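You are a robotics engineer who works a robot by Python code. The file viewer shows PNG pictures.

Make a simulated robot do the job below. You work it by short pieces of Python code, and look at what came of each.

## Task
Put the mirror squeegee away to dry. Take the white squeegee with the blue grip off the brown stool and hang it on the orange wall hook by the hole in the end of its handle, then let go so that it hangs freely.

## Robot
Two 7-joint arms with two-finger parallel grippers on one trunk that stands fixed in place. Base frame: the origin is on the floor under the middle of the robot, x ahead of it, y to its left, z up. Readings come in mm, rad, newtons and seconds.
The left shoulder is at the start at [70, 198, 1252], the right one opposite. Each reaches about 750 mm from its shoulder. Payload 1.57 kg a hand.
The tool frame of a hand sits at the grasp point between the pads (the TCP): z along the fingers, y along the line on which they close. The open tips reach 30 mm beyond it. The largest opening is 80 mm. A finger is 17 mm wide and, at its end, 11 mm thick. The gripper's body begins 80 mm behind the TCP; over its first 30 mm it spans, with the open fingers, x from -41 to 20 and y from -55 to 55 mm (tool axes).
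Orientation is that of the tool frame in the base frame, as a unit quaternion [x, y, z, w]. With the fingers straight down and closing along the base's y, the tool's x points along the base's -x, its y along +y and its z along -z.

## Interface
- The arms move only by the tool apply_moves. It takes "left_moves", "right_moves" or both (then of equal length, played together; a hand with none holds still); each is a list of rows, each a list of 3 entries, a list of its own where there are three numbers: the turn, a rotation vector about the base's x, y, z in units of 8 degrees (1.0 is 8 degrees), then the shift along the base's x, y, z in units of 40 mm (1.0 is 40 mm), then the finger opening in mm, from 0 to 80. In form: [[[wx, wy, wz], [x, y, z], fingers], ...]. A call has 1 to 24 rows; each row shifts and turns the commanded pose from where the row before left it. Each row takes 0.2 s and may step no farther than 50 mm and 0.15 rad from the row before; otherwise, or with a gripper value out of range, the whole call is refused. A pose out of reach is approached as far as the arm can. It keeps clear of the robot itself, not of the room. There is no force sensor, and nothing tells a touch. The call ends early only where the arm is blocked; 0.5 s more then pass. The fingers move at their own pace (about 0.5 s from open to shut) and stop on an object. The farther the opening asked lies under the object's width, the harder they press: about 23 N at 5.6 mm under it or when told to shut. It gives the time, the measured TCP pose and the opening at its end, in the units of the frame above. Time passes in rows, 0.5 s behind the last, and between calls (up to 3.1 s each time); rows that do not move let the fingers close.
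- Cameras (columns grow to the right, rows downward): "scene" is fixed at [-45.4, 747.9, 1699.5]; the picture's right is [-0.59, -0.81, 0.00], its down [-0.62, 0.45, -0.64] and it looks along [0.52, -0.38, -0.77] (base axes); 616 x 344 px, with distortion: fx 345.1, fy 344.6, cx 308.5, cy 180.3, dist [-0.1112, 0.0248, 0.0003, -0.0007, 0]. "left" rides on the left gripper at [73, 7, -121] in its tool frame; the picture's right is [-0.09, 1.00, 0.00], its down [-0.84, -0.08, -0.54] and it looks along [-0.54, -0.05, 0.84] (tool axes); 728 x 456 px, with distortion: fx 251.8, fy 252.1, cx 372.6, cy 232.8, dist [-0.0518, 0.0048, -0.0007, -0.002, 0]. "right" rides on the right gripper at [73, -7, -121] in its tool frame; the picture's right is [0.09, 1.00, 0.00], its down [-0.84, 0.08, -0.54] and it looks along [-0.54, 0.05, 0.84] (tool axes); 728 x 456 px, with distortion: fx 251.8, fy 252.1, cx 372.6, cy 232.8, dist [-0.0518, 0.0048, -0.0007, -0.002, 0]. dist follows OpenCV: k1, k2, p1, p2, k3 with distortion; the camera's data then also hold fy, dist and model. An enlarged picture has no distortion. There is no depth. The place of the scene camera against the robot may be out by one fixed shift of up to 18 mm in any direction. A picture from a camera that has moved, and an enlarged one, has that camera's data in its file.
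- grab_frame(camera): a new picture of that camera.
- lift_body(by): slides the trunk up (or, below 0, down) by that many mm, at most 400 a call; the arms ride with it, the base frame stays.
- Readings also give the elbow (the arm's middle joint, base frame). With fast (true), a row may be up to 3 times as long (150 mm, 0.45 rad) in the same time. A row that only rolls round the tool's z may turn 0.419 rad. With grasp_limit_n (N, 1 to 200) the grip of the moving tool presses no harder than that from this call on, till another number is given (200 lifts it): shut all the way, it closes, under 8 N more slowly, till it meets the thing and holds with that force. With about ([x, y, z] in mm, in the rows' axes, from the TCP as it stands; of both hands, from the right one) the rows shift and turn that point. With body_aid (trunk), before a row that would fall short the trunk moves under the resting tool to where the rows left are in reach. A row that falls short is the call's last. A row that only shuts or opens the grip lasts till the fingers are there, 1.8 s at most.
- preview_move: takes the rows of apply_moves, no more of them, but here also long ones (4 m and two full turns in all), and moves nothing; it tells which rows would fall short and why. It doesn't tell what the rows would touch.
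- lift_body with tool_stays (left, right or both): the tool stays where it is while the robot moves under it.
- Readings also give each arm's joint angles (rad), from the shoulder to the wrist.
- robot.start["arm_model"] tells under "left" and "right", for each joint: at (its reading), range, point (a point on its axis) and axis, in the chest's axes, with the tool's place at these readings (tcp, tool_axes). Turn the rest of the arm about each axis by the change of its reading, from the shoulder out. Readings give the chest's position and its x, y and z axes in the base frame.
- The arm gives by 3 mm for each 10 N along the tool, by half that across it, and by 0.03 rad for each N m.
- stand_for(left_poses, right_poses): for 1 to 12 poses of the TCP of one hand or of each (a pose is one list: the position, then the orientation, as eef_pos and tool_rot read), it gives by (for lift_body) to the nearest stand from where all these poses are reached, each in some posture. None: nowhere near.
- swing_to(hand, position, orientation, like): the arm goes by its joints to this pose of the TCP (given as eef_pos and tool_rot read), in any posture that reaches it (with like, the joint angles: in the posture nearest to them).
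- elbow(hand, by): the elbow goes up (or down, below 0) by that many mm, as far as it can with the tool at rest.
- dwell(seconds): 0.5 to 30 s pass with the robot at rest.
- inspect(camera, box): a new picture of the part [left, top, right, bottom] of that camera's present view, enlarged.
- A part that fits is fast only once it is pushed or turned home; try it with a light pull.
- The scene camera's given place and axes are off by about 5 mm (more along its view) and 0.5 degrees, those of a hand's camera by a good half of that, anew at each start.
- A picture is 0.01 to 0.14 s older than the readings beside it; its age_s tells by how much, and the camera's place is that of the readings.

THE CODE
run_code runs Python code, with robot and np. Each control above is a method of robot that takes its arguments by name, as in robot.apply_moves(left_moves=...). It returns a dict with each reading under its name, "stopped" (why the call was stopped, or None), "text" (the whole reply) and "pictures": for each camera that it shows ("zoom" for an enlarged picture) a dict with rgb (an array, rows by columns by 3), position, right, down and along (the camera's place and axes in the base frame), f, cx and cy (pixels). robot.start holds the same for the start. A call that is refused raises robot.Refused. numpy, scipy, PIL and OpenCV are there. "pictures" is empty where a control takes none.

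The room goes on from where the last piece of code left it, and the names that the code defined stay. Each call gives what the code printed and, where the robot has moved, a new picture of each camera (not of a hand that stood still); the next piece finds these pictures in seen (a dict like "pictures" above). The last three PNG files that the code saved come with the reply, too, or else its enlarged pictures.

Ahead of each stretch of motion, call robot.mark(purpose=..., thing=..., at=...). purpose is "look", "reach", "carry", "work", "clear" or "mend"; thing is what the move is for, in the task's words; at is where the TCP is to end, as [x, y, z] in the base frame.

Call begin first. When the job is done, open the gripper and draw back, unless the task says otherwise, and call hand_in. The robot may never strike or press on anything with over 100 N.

Request:
begin()

```text
The code runs in /workdir/runs/start0.
clock: 0.0
left_eef_pos: [350.8, 411.9, 1213.3]
left_tool_rot: [0.0, 1.0, -0.001, 0.0]
left_finger_gap: 80.2
left_joint angles: [0.354, 1.689, 0.183, 1.958, 1.902, -2.016, 0.452]
left_elbow: [85.5, 446.4, 1294.2]
right_eef_pos: [389.6, 37.4, 1287.1]
right_tool_rot: [0.0, 1.0, 0.0, -0.001]
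right_finger_gap: 80.0
right_joint angles: [2.077, 0.185, -1.278, 1.506, 2.079, -1.948, 1.494]
right_elbow: [286.6, -218.4, 1378.7]
trunk travel left (down, up): [-825.0, 115.0]
chest position: [3.0, 2.6, 1251.9]
chest axes: [[1.0, 0.0, -0.0021], [0.0, 1.0, -0.0015], [0.0021, 0.0015, 1.0]]
at 0 s; pictures: scene, right, left
```

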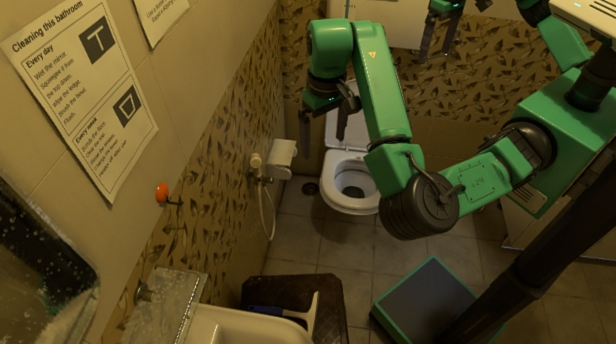

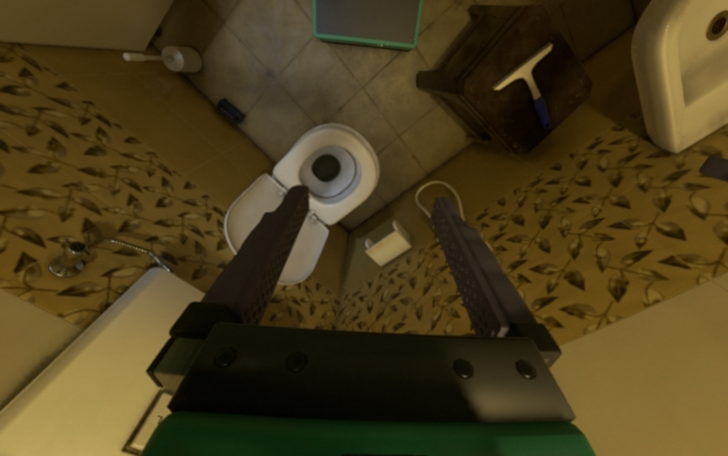

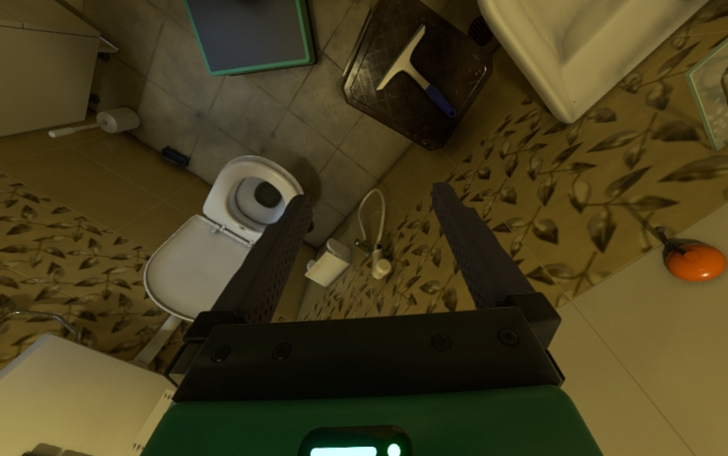

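```python
import pprint
print(robot.start.keys())
for k,v in robot.start['pictures'].items():
    print(k,{a:b for a,b in v.items() if a!='rgb'})
pprint.pprint(robot.start['arm_model'])
r1=robot.inspect(camera='scene',box=[130,160,210,220])
r2=robot.inspect(camera='left',box=[600,190,728,310])
r3=robot.inspect(camera='left',box=[350,10,490,150])
for r in (r1,r2,r3):
    print({a:b for a,b in r['pictures']['zoom'].items() if a!='rgb'}, r['pictures']['zoom']['rgb'].shape)
```

```text
dict_keys(['stopped', 'text', 'clock', 'left_eef_pos', 'left_tool_rot', 'left_finger_gap', 'left_joint angles', 'left_elbow', 'right_eef_pos', 'right_tool_rot', 'right_finger_gap', 'right_joint angles', 'right_elbow', 'trunk travel left (down, up)', 'chest position', 'chest axes', 'pictures', 'arm_model'])
scene {'position': array([ -45.4,  747.9, 1699.5]), 'right': array([-0.5852, -0.8109,  0.    ]), 'down': array([-0.6203,  0.4477, -0.644 ]), 'along': array([ 0.5222, -0.3769, -0.765 ]), 'f': 345.1, 'cx': 308.5, 'cy': 180.3, 'fy': 344.6, 'dist': array([-0.1112,  0.0248,  0.0003, -0.0007,  0.    ]), 'model': 'radial', 'age_s': 0.113}
right {'position': array([ 317.4,   30.7, 1407.1]), 'right': array([-0.0915,  0.9958, -0.0016]), 'down': array([0.8382, 0.0778, 0.5397]), 'along': array([ 0.5376,  0.0481, -0.8419]), 'f': 251.8, 'cx': 372.6, 'cy': 232.8, 'fy': 252.1, 'dist': array([-0.0518,  0.0048, -0.0007, -0.002 ,  0.    ]), 'model': 'radial', 'age_s': 0.11}
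left {'position': array([ 277.8,  418.5, 1332.5]), 'right': array([ 0.0928,  0.9957, -0.0027]), 'down': array([ 0.8369, -0.0765,  0.542 ]), 'along': array([ 0.5394, -0.0525, -0.8404]), 'f': 251.8, 'cx': 372.6, 'cy': 232.8, 'fy': 252.1, 'dist': array([-0.0518,  0.0048, -0.0007, -0.002 ,  0.    ]), 'model': 'radial', 'age_s': 0.115}
{'left': {'at': [0.35413,
                 1.68861,
                 0.18291,
                 1.95756,
                 1.90293,
                 -2.01568,
                 0.45204],
          'axis': [[0.0, -1.0, -0.0015],
                   [0.9372, -0.0005, 0.3487],
                   [0.041, -0.9929, -0.1117],
                   [0.511, 0.1169, -0.8516],
                   [-0.8106, 0.395, -0.4323],
                   [-0.4368, -0.8995, -0.0028],
                   [-0.0031, -0.0016, 1.0]],
          'point': [[67.4, 131.6, 0.6],
                    [67.4, 196.5, 0.7],
                    [64.3, 270.9, 9.1],
                    [81.0, 443.9, 42.9],
                    [162.9, 433.2, 90.6],
                    [345.2, 408.3, 174.6],
                    [345.4, 408.4, 119.6]],
          'range': [[-1.15192, 2.96706],
                    [-0.40143, 2.56563],
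                    [-2.56563, 2.56563],
                    [0.03491, 2.51327],
                    [-2.86234, 2.86234],
                    [-2.00713, 2.00713],
                    [-3.00197, 3.00197]],
          'slides': [False, False, False, False, False, False, False],
          'tcp': [345.8, 408.6, -35.4],
          'tool_axes': [[-1.0, 0.0, -0.0031],
                        [0.0, 1.0, 0.0016],
                        [0.0031, 0.0016, -1.0]]},
 'right': {'at': [2.07677, 0.185, -1.27828, 1.50535, 2.07886, -1.94709, 1.4947],
           'axis': [[0.0, -1.0, -0.0015],
                    [0.4865, 0.0013, -0.8737],
                    [0.8588, -0.1847, 0.4779],
                    [-0.5122, -0.2846, 0.8104],
                    [0.0698, 0.9266, 0.3695],
                    [0.9971, -0.0763, 0.0031],
                    [0.0033, 0.002, -1.0]],
           'point': [[67.4, -135.4, 0.2],
                     [67.4, -200.2, 0.1],
                     [131.8, -214.1, 36.0],
                     [282.3, -220.2, 129.0],
                     [312.5, -142.5, 175.3],
                     [383.3, 32.8, 247.2],
                     [383.5, 32.9, 192.2]],
           'range': [[-1.15192, 2.96706],
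                     [-0.40143, 2.56563],
                     [-2.56563, 2.56563],
                     [0.03491, 2.51327],
                     [-2.86234, 2.86234],
                     [-2.00713, 2.00713],
                     [-3.00197, 3.00197]],
           'slides': [False, False, False, False, False, False, False],
           'tcp': [384.0, 33.2, 37.2],
           'tool_axes': [[-1.0, 0.0003, -0.0033],
                         [0.0003, 1.0, 0.002],
                         [0.0033, 0.002, -1.0]]}}
{'position': array([ -45.4,  747.9, 1699.5]), 'right': array([-0.5852, -0.8109,  0.    ]), 'down': array([-0.6203,  0.4477, -0.644 ]), 'along': array([ 0.5222, -0.3769, -0.765 ]), 'f': 1929.4, 'cx': 1099.9, 'cy': 117.3, 'age_s': 0.113} (346, 616, 3)
{'position': array([ 277.8,  418.5, 1332.5]), 'right': array([ 0.0928,  0.9957, -0.0027]), 'down': array([ 0.8369, -0.0765,  0.542 ]), 'along': array([ 0.5394, -0.0525, -0.8404]), 'f': 848.3, 'cx': -714.7, 'cy': 159.5, 'age_s': 0.115} (453, 728, 3)
{'position': array([ 277.8,  418.5, 1332.5]), 'right': array([ 0.0928,  0.9957, -0.0027]), 'down': array([ 0.8369, -0.0765,  0.542 ]), 'along': array([ 0.5394, -0.0525, -0.8404]), 'f': 753.4, 'cx': 212.3, 'cy': 702.1, 'age_s': 0.115} (453, 728, 3)
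at 0 s; pictures: 002_zoom.png, 003_zoom.png, 004_zoom.png
```

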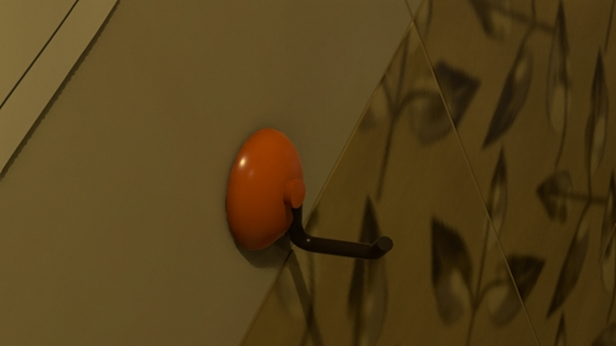

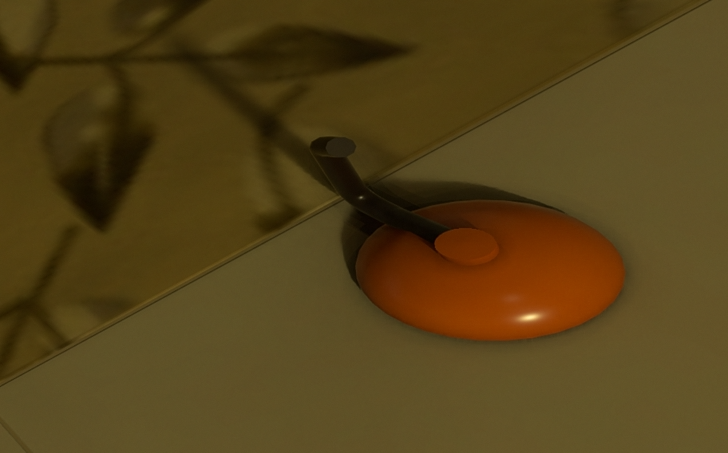

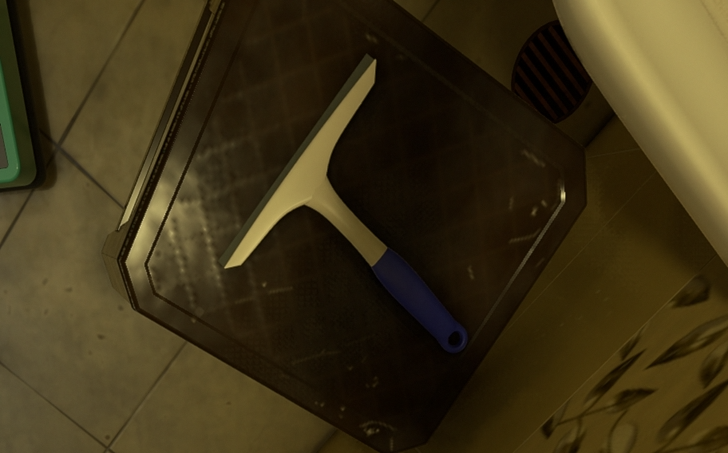

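```python
Z={}
Z['hs']=r1['pictures']['zoom'];Z['hl']=r2['pictures']['zoom'];Z['ql']=r3['pictures']['zoom']
Z['qr']=robot.inspect(camera='right',box=[470,30,590,140])['pictures']['zoom']
Z['qs']=robot.inspect(camera='scene',box=[230,265,360,344])['pictures']['zoom']
Z['ql2']=robot.inspect(camera='left',box=[405,70,475,130])['pictures']['zoom']
from PIL import Image
def save(p,name,g=0.6,sc=1):
    a=p['rgb'] if isinstance(p,dict) else p
    a=((a/255.)**g*255).astype(np.uint8)
    im=Image.fromarray(a)
    if sc!=1: im=im.resize((int(im.width*sc),int(im.height*sc)),Image.LANCZOS)
    im.save(name)
save(Z['qr'],'qr.png');save(Z['qs'],'qs.png');save(Z['ql2'],'ql2.png')
```

```text
at 0 s; pictures: qr.png, qs.png, ql2.png
```

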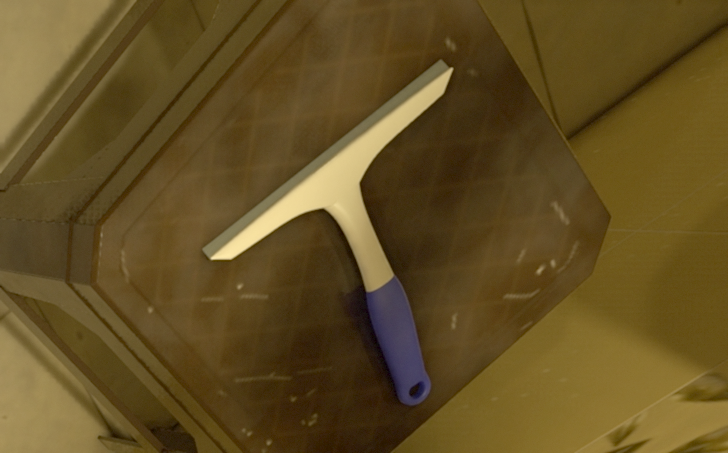

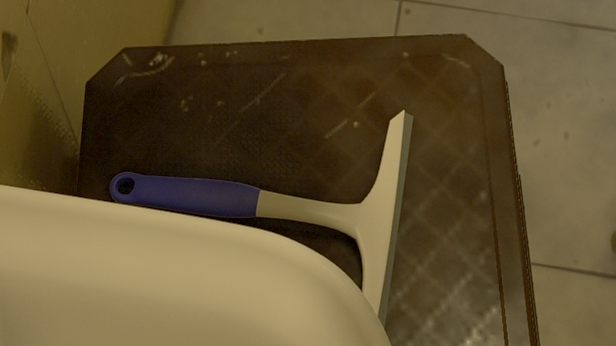

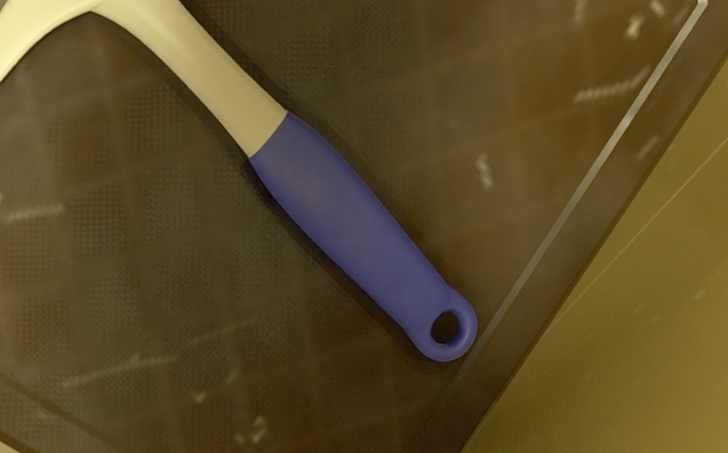

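```python
import cv2
from scipy.spatial.transform import Rotation as Rot
np.set_printoptions(precision=1,suppress=True,linewidth=150)
def ray(p,u,v):
    if 'dist' in p and p.get('dist') is not None:
        K=np.array([[p['f'],0,p['cx']],[0,p['fy'],p['cy']],[0,0,1]])
        x,y=cv2.undistortPointsIter(np.array([[[u,v]]],float),K,np.array(p['dist'],float),None,None,(3,100,1e-9))[0,0]
    else:
        x,y=(u-p['cx'])/p['f'],(v-p['cy'])/p['f']
    d=x*np.array(p['right'])+y*np.array(p['down'])+np.array(p['along'])
    return np.array(p['position'],float),d/np.linalg.norm(d)
def tri(*obs):
    A=np.zeros((3,3));b=np.zeros(3);rs=[ray(*o) for o in obs]
    for o,d in rs:
        M=np.eye(3)-np.outer(d,d);A+=M;b+=M@o
    X=np.linalg.solve(A,b)
    return X,np.array([np.linalg.norm(np.cross(X-o,d)) for o,d in rs])
def proj(p,X):
    X=np.array(X,float)-p['position']
    x,y,z=X@p['right'],X@p['down'],X@p['along']
    x/=z;y/=z
    if 'dist' in p:
        k1,k2,p1,p2,k3=p['dist'];r2=x*x+y*y;s=1+k1*r2+k2*r2*r2
        x,y=x*s+2*p1*x*y+p2*(r2+2*x*x),y*s+p1*(r2+2*y*y)+2*p2*x*y
        return np.array([p['f']*x+p['cx'],p['fy']*y+p['cy']])
    return np.array([p['f']*x+p['cx'],p['f']*y+p['cy']])
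def onz(p,u,v,z):
    o,d=ray(p,u,v);return o+d*(z-o[2])/d[2]
print('hole',tri((Z['ql'],455,339),(Z['qr'],417,390),(Z['qs'],125,186)))
print('hole LR',tri((Z['ql'],455,339),(Z['qr'],417,390)))
print('blue/white',tri((Z['ql'],380,257),(Z['qr'],382,285),(Z['qs'],258,203)))
print('blue/white LR',tri((Z['ql'],380,257),(Z['qr'],382,285)))
print('blade tip A',tri((Z['ql'],224,268),(Z['qr'],210,259),(Z['qs'],405,110)))
print('blade tip A LR',tri((Z['ql'],224,268),(Z['qr'],210,259)))
print('blade tip B',tri((Z['ql'],376,60),(Z['qr'],453,68)))
print('stool c1',tri((Z['ql'],585,204),(Z['qr'],611,217)))
print('stool c2',tri((Z['ql'],135,309),(Z['qr'],93,285),(Z['qs'],466,34)))
print('hook tip',tri((Z['hs'],385,243),(Z['hl'],340,147)))
print('hook knob',tri((Z['hs'],294,186),(Z['hl'],466,244)))
print('hook bend',tri((Z['hs'],303,242),(Z['hl'],361,199)))
print('hook bend2',tri((Z['hs'],374,251),(Z['hl'],322,149)))
print('disc',tri((Z['hs'],264,189),(Z['hl'],490,270)))
Z['hs2']=robot.inspect(camera='scene',box=[148,176,196,212])['pictures']['zoom']
Z['hl2']=robot.inspect(camera='left',box=[645,215,715,270])['pictures']['zoom']
save(Z['hs2'],'hs2.png');save(Z['hl2'],'hl2.png')
save(robot.start['pictures']['scene'],'sc.png',sc=2)
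```

```text
hole (array([408.6, 656.7, 487.4]), array([ 5.4,  6.2, 11.1]))
hole LR (array([403.2, 650.7, 492.8]), array([1., 1.]))
blue/white (array([328.3, 575.8, 502.5]), array([ 5.4,  4.9, 10. ]))
blue/white LR (array([324. , 570.7, 507.7]), array([0.4, 0.4]))
blade tip A (array([323.9, 427.1, 490.7]), array([ 4.8,  5.9, 10.5]))
blade tip A LR (array([319.5, 423.5, 493.1]), array([1., 1.]))
blade tip B (array([177.4, 565.7, 494.3]), array([1.6, 1.6]))
stool c1 (array([279. , 755.7, 492.5]), array([21.9, 21.9]))
stool c2 (array([352.2, 335.9, 478.9]), array([ 5.8,  5.4, 10.7]))
hook tip (array([ 442.8,  714.1, 1125.1]), array([6.9, 6.9]))
hook knob (array([ 461.9,  732.6, 1150.9]), array([8.1, 8.1]))
hook bend (array([ 466.8,  738.4, 1119.6]), array([6.1, 6.1]))
hook bend2 (array([ 448. ,  718.4, 1118.2]), array([6.6, 6.6]))
disc (array([ 469. ,  741.9, 1151.5]), array([6.1, 6.1]))
at 0 s; pictures: hs2.png, hl2.png, sc.png
```

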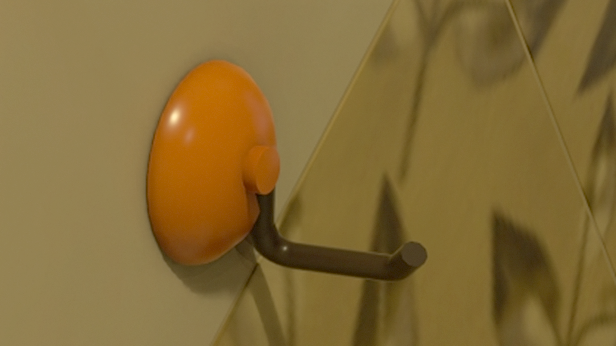

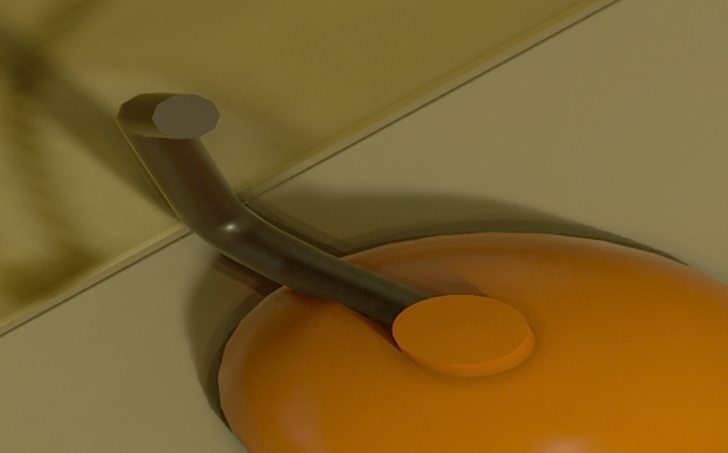

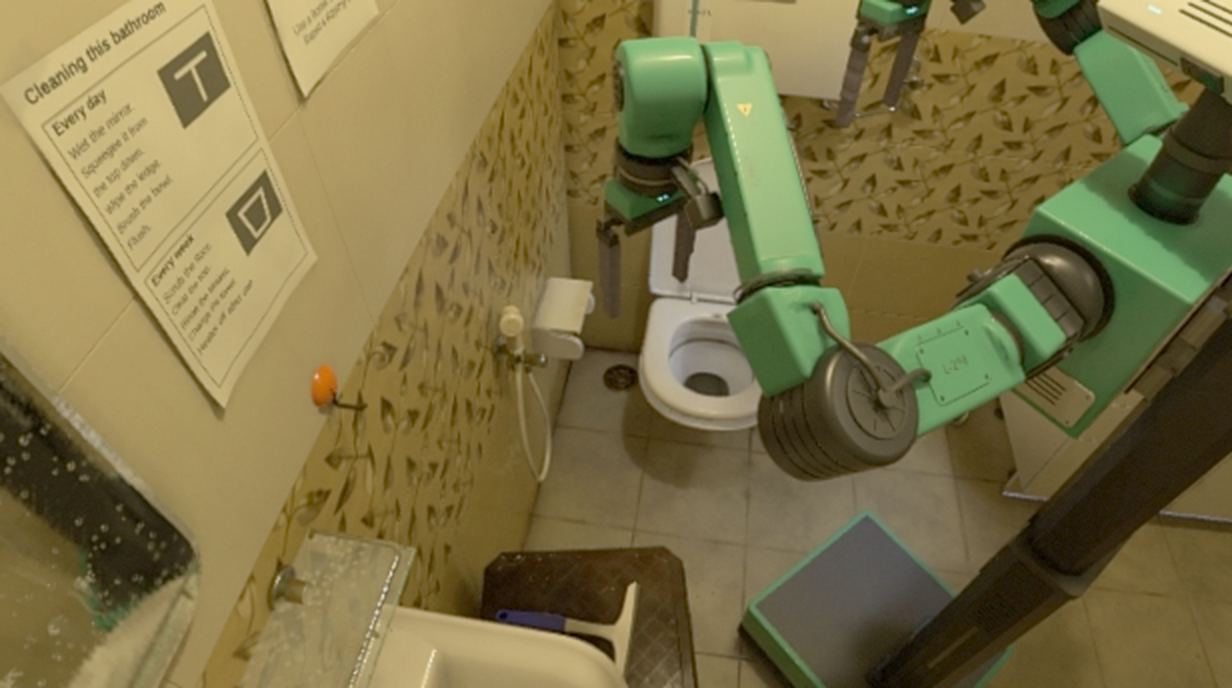

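```python
P0=robot.start['pictures']
save(P0['left'],'l0.png',sc=2);save(P0['right'],'r0.png',sc=2)
Z['fs']=robot.inspect(camera='scene',box=[285,80,375,165])['pictures']['zoom']
save(Z['fs'],'fs.png')
def hdir(p,a,b):
    n=np.cross(ray(p,*a)[1],ray(p,*b)[1]);d=np.cross(n,[0,0,1]);d/=np.linalg.norm(d)
    return np.degrees(np.arctan2(d[1],d[0]))%180
print(hdir(Z['hl'],(0,385),(712,0)),hdir(P0['right'],(553,346),(727,283)),hdir(P0['scene'],(278,0),(103,329)))
```

```text
135.1072185426386 127.22490405352139 134.68841342300638
at 0 s; pictures: l0.png, r0.png, fs.png
```

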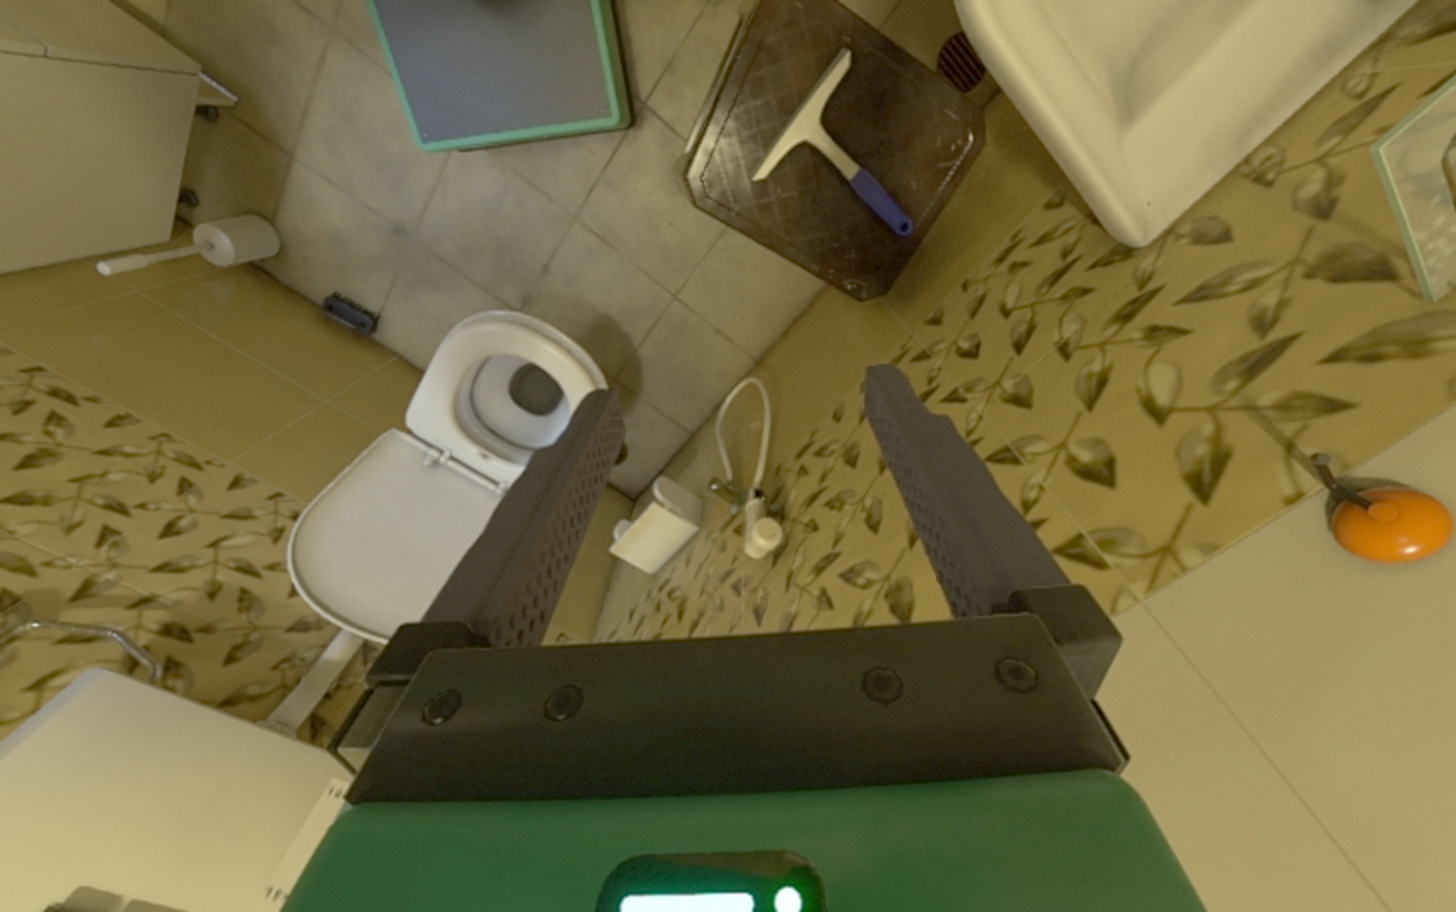

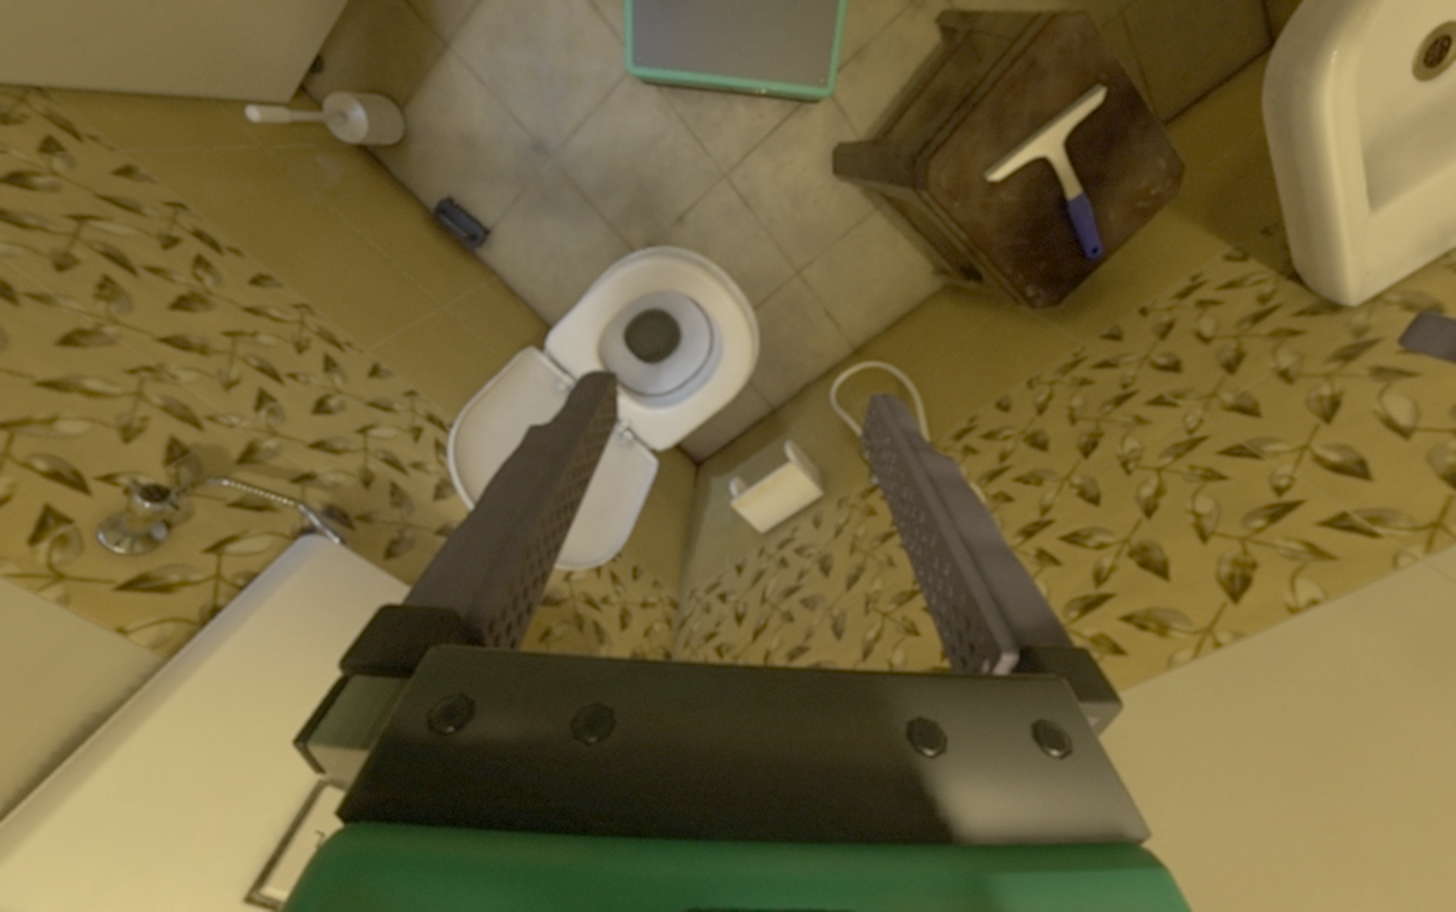

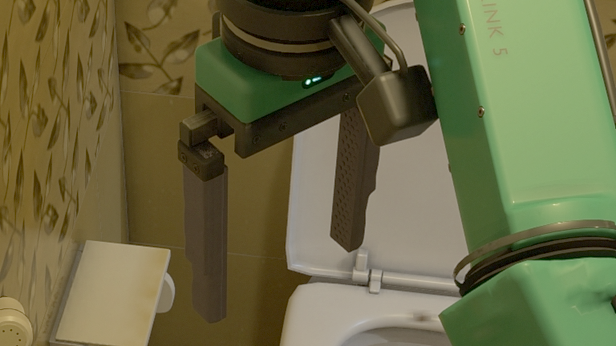

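```python
from scipy.optimize import least_squares
N=np.array([1,1,0])/2**.5;T=np.array([-1,1,0])/2**.5;UP=np.array([0,0,1.])
W=np.array([N,T,UP])
def h(u,v): return ((u+.5)/2-.5,(v+.5)/2-.5)
L0,R0,S0=P0['left'],P0['right'],P0['scene']
for k in Z: Z[k]['cam']={'s':'scene','l':'left','r':'right'}[k[1]]
for k in P0: P0[k]['cam']=k
F={
'hole':[(Z['ql2'],445,327),(Z['qr'],417,390),(Z['qs'],125,186)],
'bw':[(Z['ql'],380,257),(Z['qr'],382,285),(Z['qs'],258,203)],
'tipA':[(Z['ql'],224,268),(Z['qr'],210,259),(Z['qs'],405,110)],
'tipB':[(Z['ql'],376,60),(Z['qr'],453,68)],
'stool2':[(Z['ql'],135,309),(Z['qr'],93,285),(Z['qs'],466,34)],
'htip':[(Z['hs2'],414,254),(Z['hl2'],185,116)],
'hknob':[(Z['hs2'],267,170),(Z['hl2'],461,329)],
'hbend':[(Z['hs2'],274,250),(Z['hl2'],228,230)],
'hbend2':[(Z['hs2'],391,267),(Z['hl2'],148,118)],
'paper1':[(L0,*h(650,574)),(R0,*h(823,493)),(Z['fs'],152,346)],
'paper2':[(L0,*h(610,551)),(R0,*h(762,533)),(Z['fs'],171,250)],
'brush':[(L0,*h(103,268)),(R0,*h(252,114))],
'base1':[(L0,*h(424,150)),(R0,*h(628,72)),(S0,*h(867,512))],
'base2':[(L0,*h(622,125)),(R0,*h(832,95)),(S0,*h(748,607))],
'sinkc':[(L0,*h(1138,246)),(R0,*h(1352,305))],
'shelf1':[(L0,*h(1373,150)),(S0,*h(415,548))],
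'shelf2':[(L0,*h(1432,300)),(S0,*h(312,532))],
'cist':[(L0,*h(95,668)),(R0,*h(312,533))],
'lfR':[(Z['fs'],345,246)],'lfL':[(Z['fs'],210,317)],
}
for k,v in F.items():
    if len(v)>1:
        X,e=tri(*v);print(k,X,W@X,e)
tcp=np.array(robot.start['left_eef_pos'])
print(proj(Z['fs'],tcp+[0,-45,-30]),proj(Z['fs'],tcp+[0,45,-30]))
```

```text
hole [408.5 656.4 487.5] [753.  175.3 487.5] [ 5.9  6.  11.4]
bw [328.3 575.8 502.5] [639.3 175.  502.5] [ 5.4  4.9 10. ]
tipA [323.9 427.1 490.7] [531.   73.  490.7] [ 4.8  5.9 10.5]
tipB [177.4 565.7 494.3] [525.5 274.6 494.3] [1.6 1.6]
stool2 [352.2 335.9 478.9] [486.5 -11.5 478.9] [ 5.8  5.4 10.7]
htip [ 442.7  714.2 1125. ] [ 818.  192. 1125.] [6.7 6.7]
hknob [ 460.9  732.8 1149.6] [ 844.   192.3 1149.6] [6.6 6.6]
hbend [ 467.2  738.7 1119.3] [ 852.7  192.  1119.3] [6.3 6.3]
hbend2 [ 448.1  719.3 1118. ] [ 825.4  191.7 1118. ] [6.9 6.9]
paper1 [817.7 218.9 692.7] [ 733.  -423.4  692.7] [59.5  7.5 60.5]
paper2 [920.4 114.9 632.7] [ 732.1 -569.6  632.7] [26.5 35.9 17.7]
brush [ 325.2 -855.3  360.5] [-374.9 -834.7  360.5] [2. 2.]
base1 [ 217.5 -198.3  220.4] [  13.5 -294.   220.4] [ 2.  10.8 12.8]
base2 [218.6 192.5 219.5] [290.7 -18.5 219.5] [ 2.2 10.2 10.8]
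sinkc [389.1 796.5 815. ] [838.3 288.1 815. ] [0.4 0.4]
shelf1 [ 303.9  737.4 1057.8] [ 736.3  306.5 1057.8] [8. 8.]
shelf2 [ 383.1  819.7 1057.1] [ 850.5  308.8 1057.1] [6.2 6.2]
cist [ 711.  -412.4  997.8] [ 211.1 -794.4  997.8] [0.6 0.6]
[363.3 252.3] [228.4 323.1]
at 0 s; pictures: none, as the robot has not moved
```

```python
del F['paper1'],F['paper2']
CAMS=['scene','left','right']
def adj(p,c):
    # c: 3 shift (camera axes), 3 rot (camera axes)
    B=np.array([p['right'],p['down'],p['along']]).T
    q={k:v for k,v in p.items() if k!='rgb'}
    q['position']=np.array(p['position'])+B@c[:3]
    B2=B@Rot.from_rotvec(c[3:6]).as_matrix()
    q['right'],q['down'],q['along']=B2.T
    return q
KNOWN={'lfR':(tcp+[0,-45,-30],2.0),'lfL':(tcp+[0,45,-30],2.0)}
F['lfR']=[(Z['fs'],347,245)];F['lfL']=[(Z['fs'],210,317)]
def bundle(F,KNOWN,extra=None,verbose=True):
    names=list(F)
    X0=[KNOWN[k][0] if k in KNOWN else tri(*F[k])[0] for k in names]
    x0=np.r_[np.zeros(18),np.ravel(X0)]
    def res(x):
        C={c:x[6*i:6*i+6]*[1,1,1,.01,.01,.01] for i,c in enumerate(CAMS)}
        r=[C['scene'][:3]/10,C['scene'][3:]/0.006]
        for c in CAMS[1:]: r+=[C[c][:3]/2.0,C[c][3:]/0.0035]
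        Xs={k:x[18+3*i:21+3*i] for i,k in enumerate(names)}
        for k in names:
            X=Xs[k]
            if k in KNOWN: r.append((X-KNOWN[k][0])/KNOWN[k][1])
            for p,u,v in F[k]:
                q=adj(p,C[p['cam']]);d=np.linalg.norm(X-q['position'])
                s=np.hypot(1.5 if 'dist' in p else 2.0,0.4*p['f']/d)
                r.append((proj(q,X)-[u,v])/s)
        if extra: r.append(extra(Xs))
        return np.concatenate(r)
    s=least_squares(res,x0,loss='soft_l1',f_scale=2)
    cov=np.linalg.inv(s.jac.T@s.jac);sd=np.sqrt(np.diag(cov))
    C={c:s.x[6*i:6*i+6]*[1,1,1,.01,.01,.01] for i,c in enumerate(CAMS)}
    Xs={k:s.x[18+3*i:21+3*i] for i,k in enumerate(names)}
    if verbose:
        print('cost',s.cost)
        for c in C: print(c,C[c][:3],np.degrees(C[c][3:]).round(2).tolist())
        for i,k in enumerate(names):
            print(k,Xs[k],'wall',W@Xs[k],'sd',sd[18+3*i:21+3*i],[np.round(np.linalg.norm(proj(adj(p,C[p['cam']]),Xs[k])-[u,v]),1).item() for p,u,v in F[k]])
    return C,Xs
C,XS=bundle(F,KNOWN)
def quat(x,z):
    x=np.array(x,float);z=np.array(z,float);return Rot.from_matrix(np.array([x,np.cross(z,x),z]).T).as_quat()
def wb(a,b,z): return a*N+b*T+z*UP
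for nm,s in (('cam at blade',-1),('cam at hole',1)):
    pk=list(wb(660,175,515))+list(quat(s*N,-UP));hg=list(wb(815,192,1035))+list(quat(s*UP,N))
    for ps in ([pk],[hg],[pk,hg]):
        try: print(nm,robot.stand_for(left_poses=[[float(a) for a in p] for p in ps])['text'])
        except Exception as e: print(e)
```

```text
cost 5.178715003481773
scene [7.4 4.3 3.7] [-0.02, 0.22, -0.22]
left [ 0.3  2.4 -0.9] [0.05, -0.0, 0.09]
right [-0.   0.3  0.7] [-0.16, -0.01, -0.01]
hole [405.7 652.1 490.6] wall [748.  174.2 490.6] sd [3.  4.1 9.5] [0.1, 0.3, 0.4]
bw [326.1 572.3 504.1] wall [635.2 174.1 504.1] sd [2.7 3.4 9. ] [0.5, 1.0, 0.9]
tipA [321.7 424.1 491.5] wall [527.4  72.5 491.5] sd [2.6 2.7 8.9] [0.4, 0.2, 0.2]
tipB [178.8 567.9 490.3] wall [528.  275.1 490.3] sd [ 2.9  4.3 11.1] [0.8, 0.7]
stool2 [350.  333.1 479.1] wall [483.  -12.  479.1] sd [2.7 2.6 9.1] [1.2, 0.6, 0.6]
htip [ 435.9  707.3 1127.6] wall [ 808.4  191.9 1127.6] sd [2.6 3.5 2.8] [0.4, 0.3]
hknob [ 453.7  725.4 1151.8] wall [ 833.8  192.1 1151.8] sd [2.8 3.8 2.7] [1.2, 0.7]
hbend [ 460.   731.3 1122.2] wall [ 842.4  191.9 1122.2] sd [2.8 3.9 2.9] [2.0, 1.3]
hbend2 [ 441.2  712.3 1120.7] wall [ 815.6  191.8 1120.7] sd [2.6 3.6 2.9] [1.4, 1.0]
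brush [ 326.6 -855.7  360.1] wall [-374.1 -836.   360.1] sd [ 5.2 28.5 27.2] [0.0, 0.0]
base1 [ 214.5 -204.9  212.7] wall [   6.8 -296.5  212.7] sd [ 4.5 10.2 21.8] [0.5, 0.9, 0.9]
base2 [216.5 189.5 217.9] wall [287.1 -19.1 217.9] sd [ 4.4  5.1 19.3] [1.0, 1.1, 0.2]
sinkc [391.9 801.4 811.2] wall [843.8 289.6 811.2] sd [ 3.8 10.9 12.1] [0.1, 0.1]
shelf1 [ 299.2  731.9 1059.5] wall [ 729.1  306.  1059.5] sd [2.3 4.7 4.2] [0.3, 0.6]
shelf2 [ 378.   812.6 1059.9] wall [ 841.9  307.3 1059.9] sd [2.8 5.7 4.3] [0.4, 0.8]
cist [ 710.8 -410.8  999.7] wall [ 212.1 -793.1  999.7] sd [ 8.3 11.4  7.4] [0.0, 0.0]
lfR [ 350.1  366.7 1182.9] wall [ 506.8   11.7 1182.9] sd [1.7 1.7 1.8] [0.5]
lfL [ 349.8  457.1 1182.4] wall [ 570.6   75.9 1182.4] sd [1.7 1.6 1.8] [0.8]
cam at blade by: -500.0
cam at blade by: -100.0
cam at blade by: -400.0
cam at hole by: -500.0
cam at hole by: -100.0
cam at hole by: -400.0
at 0 s; pictures: scene
```

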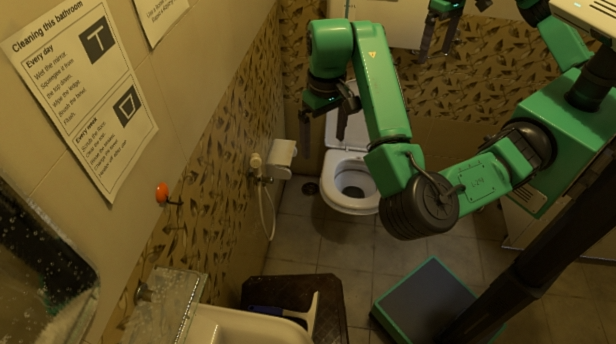

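```python
def projN(p,X):
    X=X-p['position'];z=X@p['along'];x=X@p['right']/z;y=X@p['down']/z
    if 'dist' in p:
        k1,k2,p1,p2,k3=p['dist'];r2=x*x+y*y;s=1+k1*r2+k2*r2*r2
        x,y=x*s+2*p1*x*y+p2*(r2+2*x*x),y*s+p1*(r2+2*y*y)+2*p2*x*y
        return p['f']*x+p['cx'],p['fy']*y+p['cy']
    return p['f']*x+p['cx'],p['f']*y+p['cy']
def topview(p,z,ar,br,s=1.0,grid=100):
    q=adj(p,C[p['cam']])
    a=np.arange(ar[1],ar[0],-1/s);b=np.arange(br[1],br[0],-1/s)
    A,B=np.meshgrid(a,b,indexing='ij')
    X=A[...,None]*N+B[...,None]*T+z*UP
    u,v=projN(q,X)
    im=cv2.remap(p['rgb'],u.astype(np.float32),v.astype(np.float32),cv2.INTER_CUBIC)
    im=((im/255.)**.6*255).astype(np.uint8).copy()
    if grid:
        for g in range(-1000,1500,grid):
            if ar[0]<g<ar[1]:
                y=int((ar[1]-g)*s);cv2.line(im,(0,y),(im.shape[1],y),(0,255,255),1);cv2.putText(im,str(g),(2,y-2),0,.4,(255,255,255))
            if br[0]<g<br[1]:
                x=int((br[1]-g)*s);cv2.line(im,(x,0),(x,im.shape[0]),(0,255,255),1);cv2.putText(im,str(g),(x+2,10),0,.4,(255,255,255))
    return im
Image.fromarray(np.hstack([topview(p,811,(300,900),(50,600)) for p in (L0,R0,S0)])).save('top.png')
import inspect as _i
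pk=wb(670,174,515)
def rows_to(p0,R0_,p1,R1_,n,g):
    w=(R1_*R0_.inv()).as_rotvec()
    return [[(np.degrees(w)/8/n).tolist(),((np.array(p1)-p0)/40/n).tolist(),g] for _ in range(n)]
Rs=Rot.from_quat(robot.start['left_tool_rot'])
r=robot.preview_move(left_moves=rows_to(tcp,Rs,pk+[0,0,450],Rot.from_quat(quat(N,-UP)),18,80))
print(r['text'])
r=robot.preview_move(left_moves=rows_to(tcp,Rs,pk+[0,0,450],Rot.from_quat(quat(-N,-UP)),18,80))
print(r['text']);print(r.keys())
```

```text
every row is in reach
every row is in reach
dict_keys(['stopped', 'text', 'every row is in reach', 'pictures'])
at 0 s; pictures: scene, top.png
```

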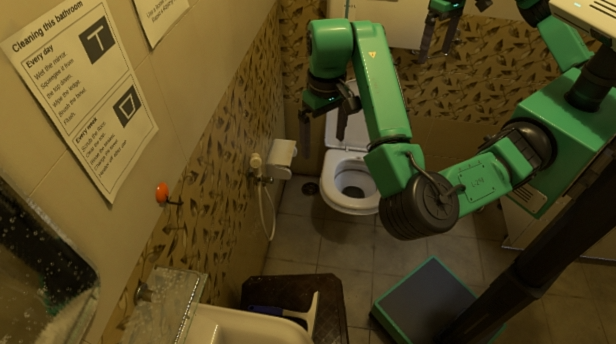

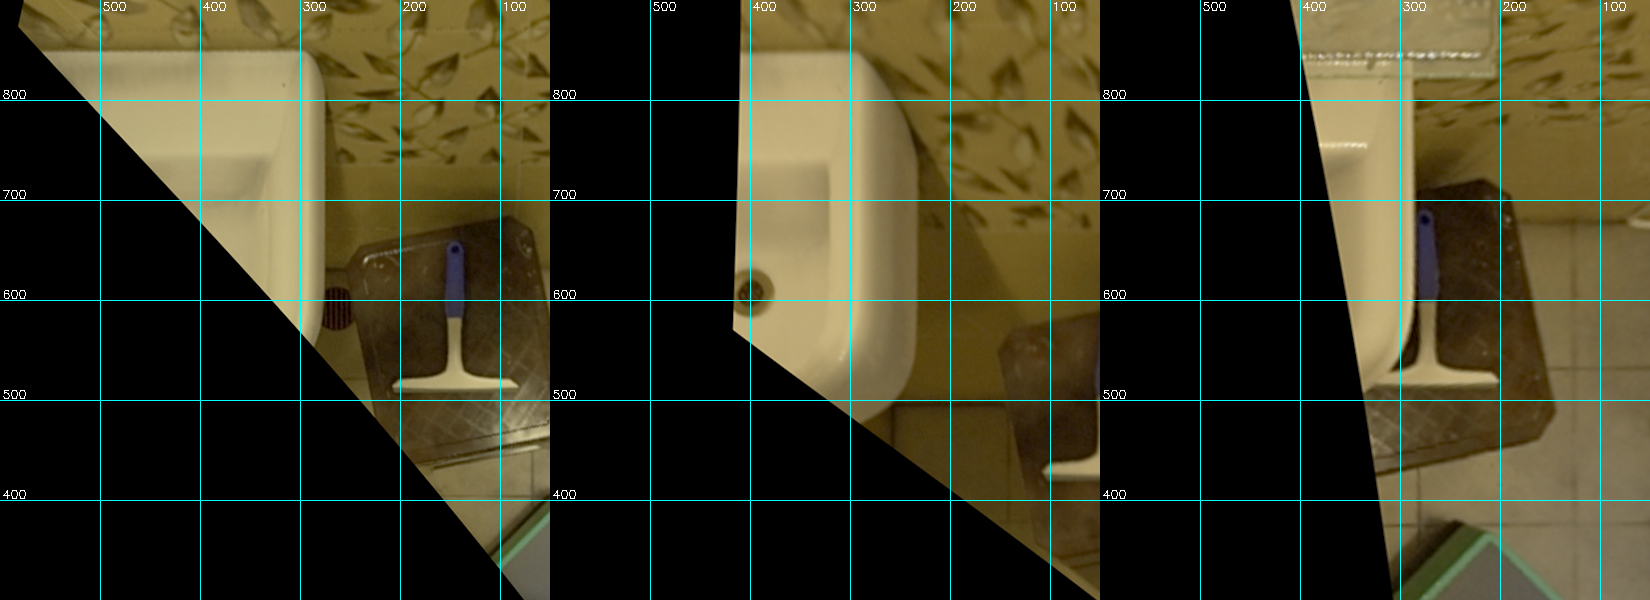

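```python
AM=robot.start['arm_model']['left']
def fk(q):
    M=np.eye(4);pts=[]
    for i in range(7):
        ax=np.array(AM['axis'][i]);ax=ax/np.linalg.norm(ax);p=np.array(AM['point'][i])
        pts.append((M@np.r_[p,1])[:3])
        A=np.eye(4);A[:3,:3]=Rot.from_rotvec(ax*(q[i]-AM['at'][i])).as_matrix();A[:3,3]=p-A[:3,:3]@p
        M=M@A
    return (M@np.r_[AM['tcp'],1])[:3],Rot.from_matrix(M[:3,:3]@np.array(AM['tool_axes']).T),np.array(pts)
lo,hi=np.array(AM['range']).T
def ik(q0,p,R,chest):
    def f(q):
        t,Rq,_=fk(q);return np.r_[t+chest-p,200*(Rq*R.inv()).as_rotvec(),2*(q-q0)]
    s=least_squares(f,np.clip(q0,lo+1e-3,hi-1e-3),bounds=(lo,hi));return s.x,np.linalg.norm(s.fun[:6])
Rdown=Rot.from_quat(quat(-N,-UP))
def Rp(deg): # pitch up from straight down toward the wall
    return Rot.from_rotvec(-T*np.radians(deg))*Rdown
print(Rp(90).as_matrix().T)
way=[(tcp-[0,0,400],Rs),(wb(660,174,620),Rdown),(wb(665,174,515),Rdown),(wb(650,130,620),Rdown),(wb(660,110,850),Rp(40)),(wb(740,130,1040),Rp(80)),(wb(770,192,1045),Rp(80)),(wb(808,192,1036),Rp(90)),(wb(700,192,1036),Rp(90))]
rows=[];q=np.array(AM['at']);chest=np.array([3,2.6,851.9])
for (p0,Ra),(p1,Rb) in zip(way[:-1],way[1:]):
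    rows+=rows_to(p0,Ra,p1,Rb,1,80)
    for s in np.linspace(.2,1,5):
        q,e=ik(q,p0+(p1-p0)*s,Rot.from_rotvec((Rb*Ra.inv()).as_rotvec()*s)*Ra,chest)
    pts=fk(q)[2]+chest
    print(W@p1,q.round(2).tolist(),round(e,1),'elbow',W@pts[3],'wrist',W@pts[5])
print(robot.preview_move(left_moves=rows)['text'])
```

```text
[[ 0.   0.  -1. ]
 [-0.7  0.7  0. ]
 [ 0.7  0.7  0. ]]
[660. 174. 620.] [0.41, 1.69, -0.61, 1.44, 1.71, -1.4, 0.58] 0.0 elbow [377.9 257.  875.5] wrist [660. 174. 830.]
[665. 174. 515.] [0.36, 1.46, -0.68, 1.27, 1.57, -1.24, 0.54] 0.0 elbow [390.3 239.8 818.6] wrist [665. 174. 725.]
[650. 130. 620.] [0.44, 1.64, -0.58, 1.55, 1.64, -1.44, 0.72] 0.0 elbow [381.7 253.8 865.2] wrist [650. 130. 830.]
[660. 110. 850.] [0.73, 2.17, -0.57, 2.07, 1.49, -1.17, 1.03] 0.0 elbow [293.9 291.4 963.6] wrist [ 525.1  110.1 1010.9]
[ 740.  130. 1040.] [0.68, 2.1, -0.43, 1.81, 0.88, -0.86, 1.15] 0.0 elbow [309.9 285.2 958.4] wrist [ 533.2  130.1 1076.5]
[ 770.  192. 1045.] [0.69, 2.08, -0.48, 1.6, 1.02, -0.71, 0.94] 0.0 elbow [311.8 286.1 954.7] wrist [ 563.2  192.  1081.5]
[ 808.  192. 1036.] [0.76, 1.88, -0.57, 1.47, 0.59, -0.56, 1.13] 0.0 elbow [344.4 280.3 913.2] wrist [ 598.   192.1 1036.1]
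[ 700.  192. 1036.] [1.11, 2.28, -0.93, 2.0, 0.57, -0.63, 1.35] 0.0 elbow [246.4 322.6 932.6] wrist [ 490.   192.1 1036.1]
every row is in reach
at 0 s; pictures: scene
```

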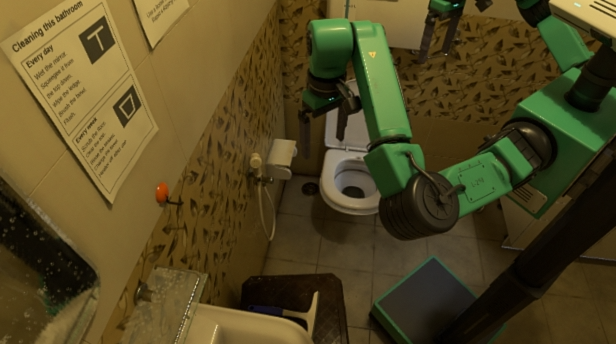

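```python
robot.mark(purpose='reach',thing='white squeegee with the blue grip',at=wb(665,174,515).round(0).tolist())
r=robot.lift_body(by=-400)
print(r['text'])
last=r
```

```text
clock: 5.4
left_eef_pos: [351.2, 411.8, 813.5]
left_tool_rot: [0.0, 1.0, -0.002, 0.0]
left_finger_gap: 80.2
left_joint angles: [0.353, 1.688, 0.183, 1.957, 1.902, -2.016, 0.452]
left_elbow: [82.9, 445.7, 896.7]
right_eef_pos: [388.6, 35.1, 886.5]
right_tool_rot: [0.0, 1.0, 0.0, -0.001]
right_finger_gap: 80.0
right_joint angles: [2.077, 0.185, -1.281, 1.503, 2.079, -1.946, 1.491]
right_elbow: [285.7, -219.3, 981.1]
trunk travel left (down, up): [-425.0, 515.0]
chest position: [0.3, 0.8, 852.5]
chest axes: [[1.0, 0.0, -0.0021], [0.0, 1.0, -0.0015], [0.0021, 0.0015, 1.0]]
at 5 s; pictures: scene, right, left
```

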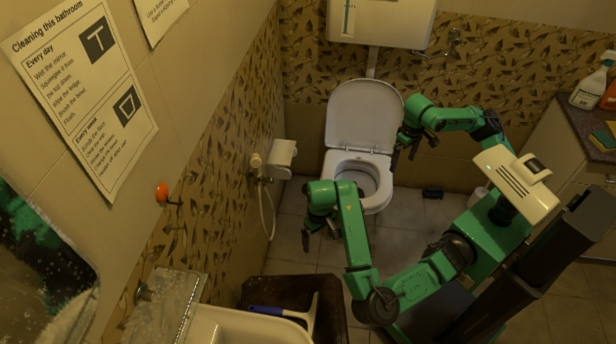

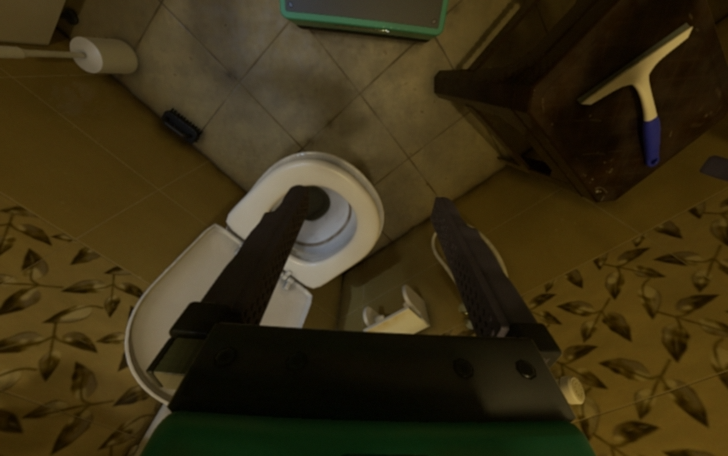

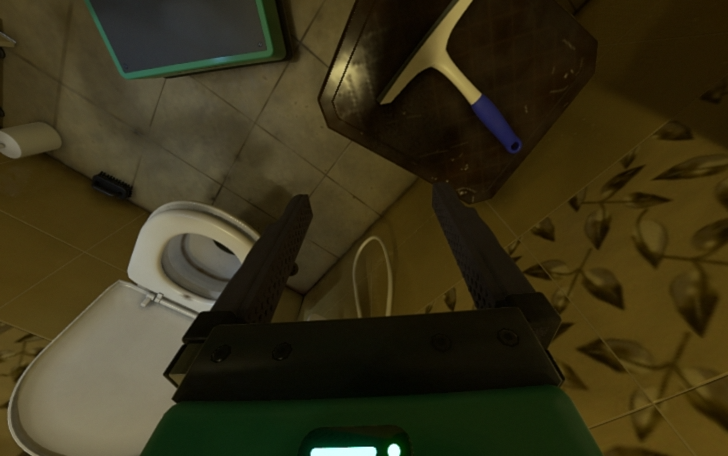

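```python
def zoom(cam,box,name=None,g=0.55):
    r=robot.inspect(camera=cam,box=[int(b) for b in box]);p=r['pictures']['zoom'];p['cam']=cam
    if name: Z[name]=p;save(p,name+'.png',g=g)
    return p
zoom('left',[365,0,545,165],'a1')
zoom('right',[570,15,710,175],'a2')
zoom('right',[615,100,695,175],'a3');
```

```text
at 5 s; pictures: a1.png, a2.png, a3.png
```

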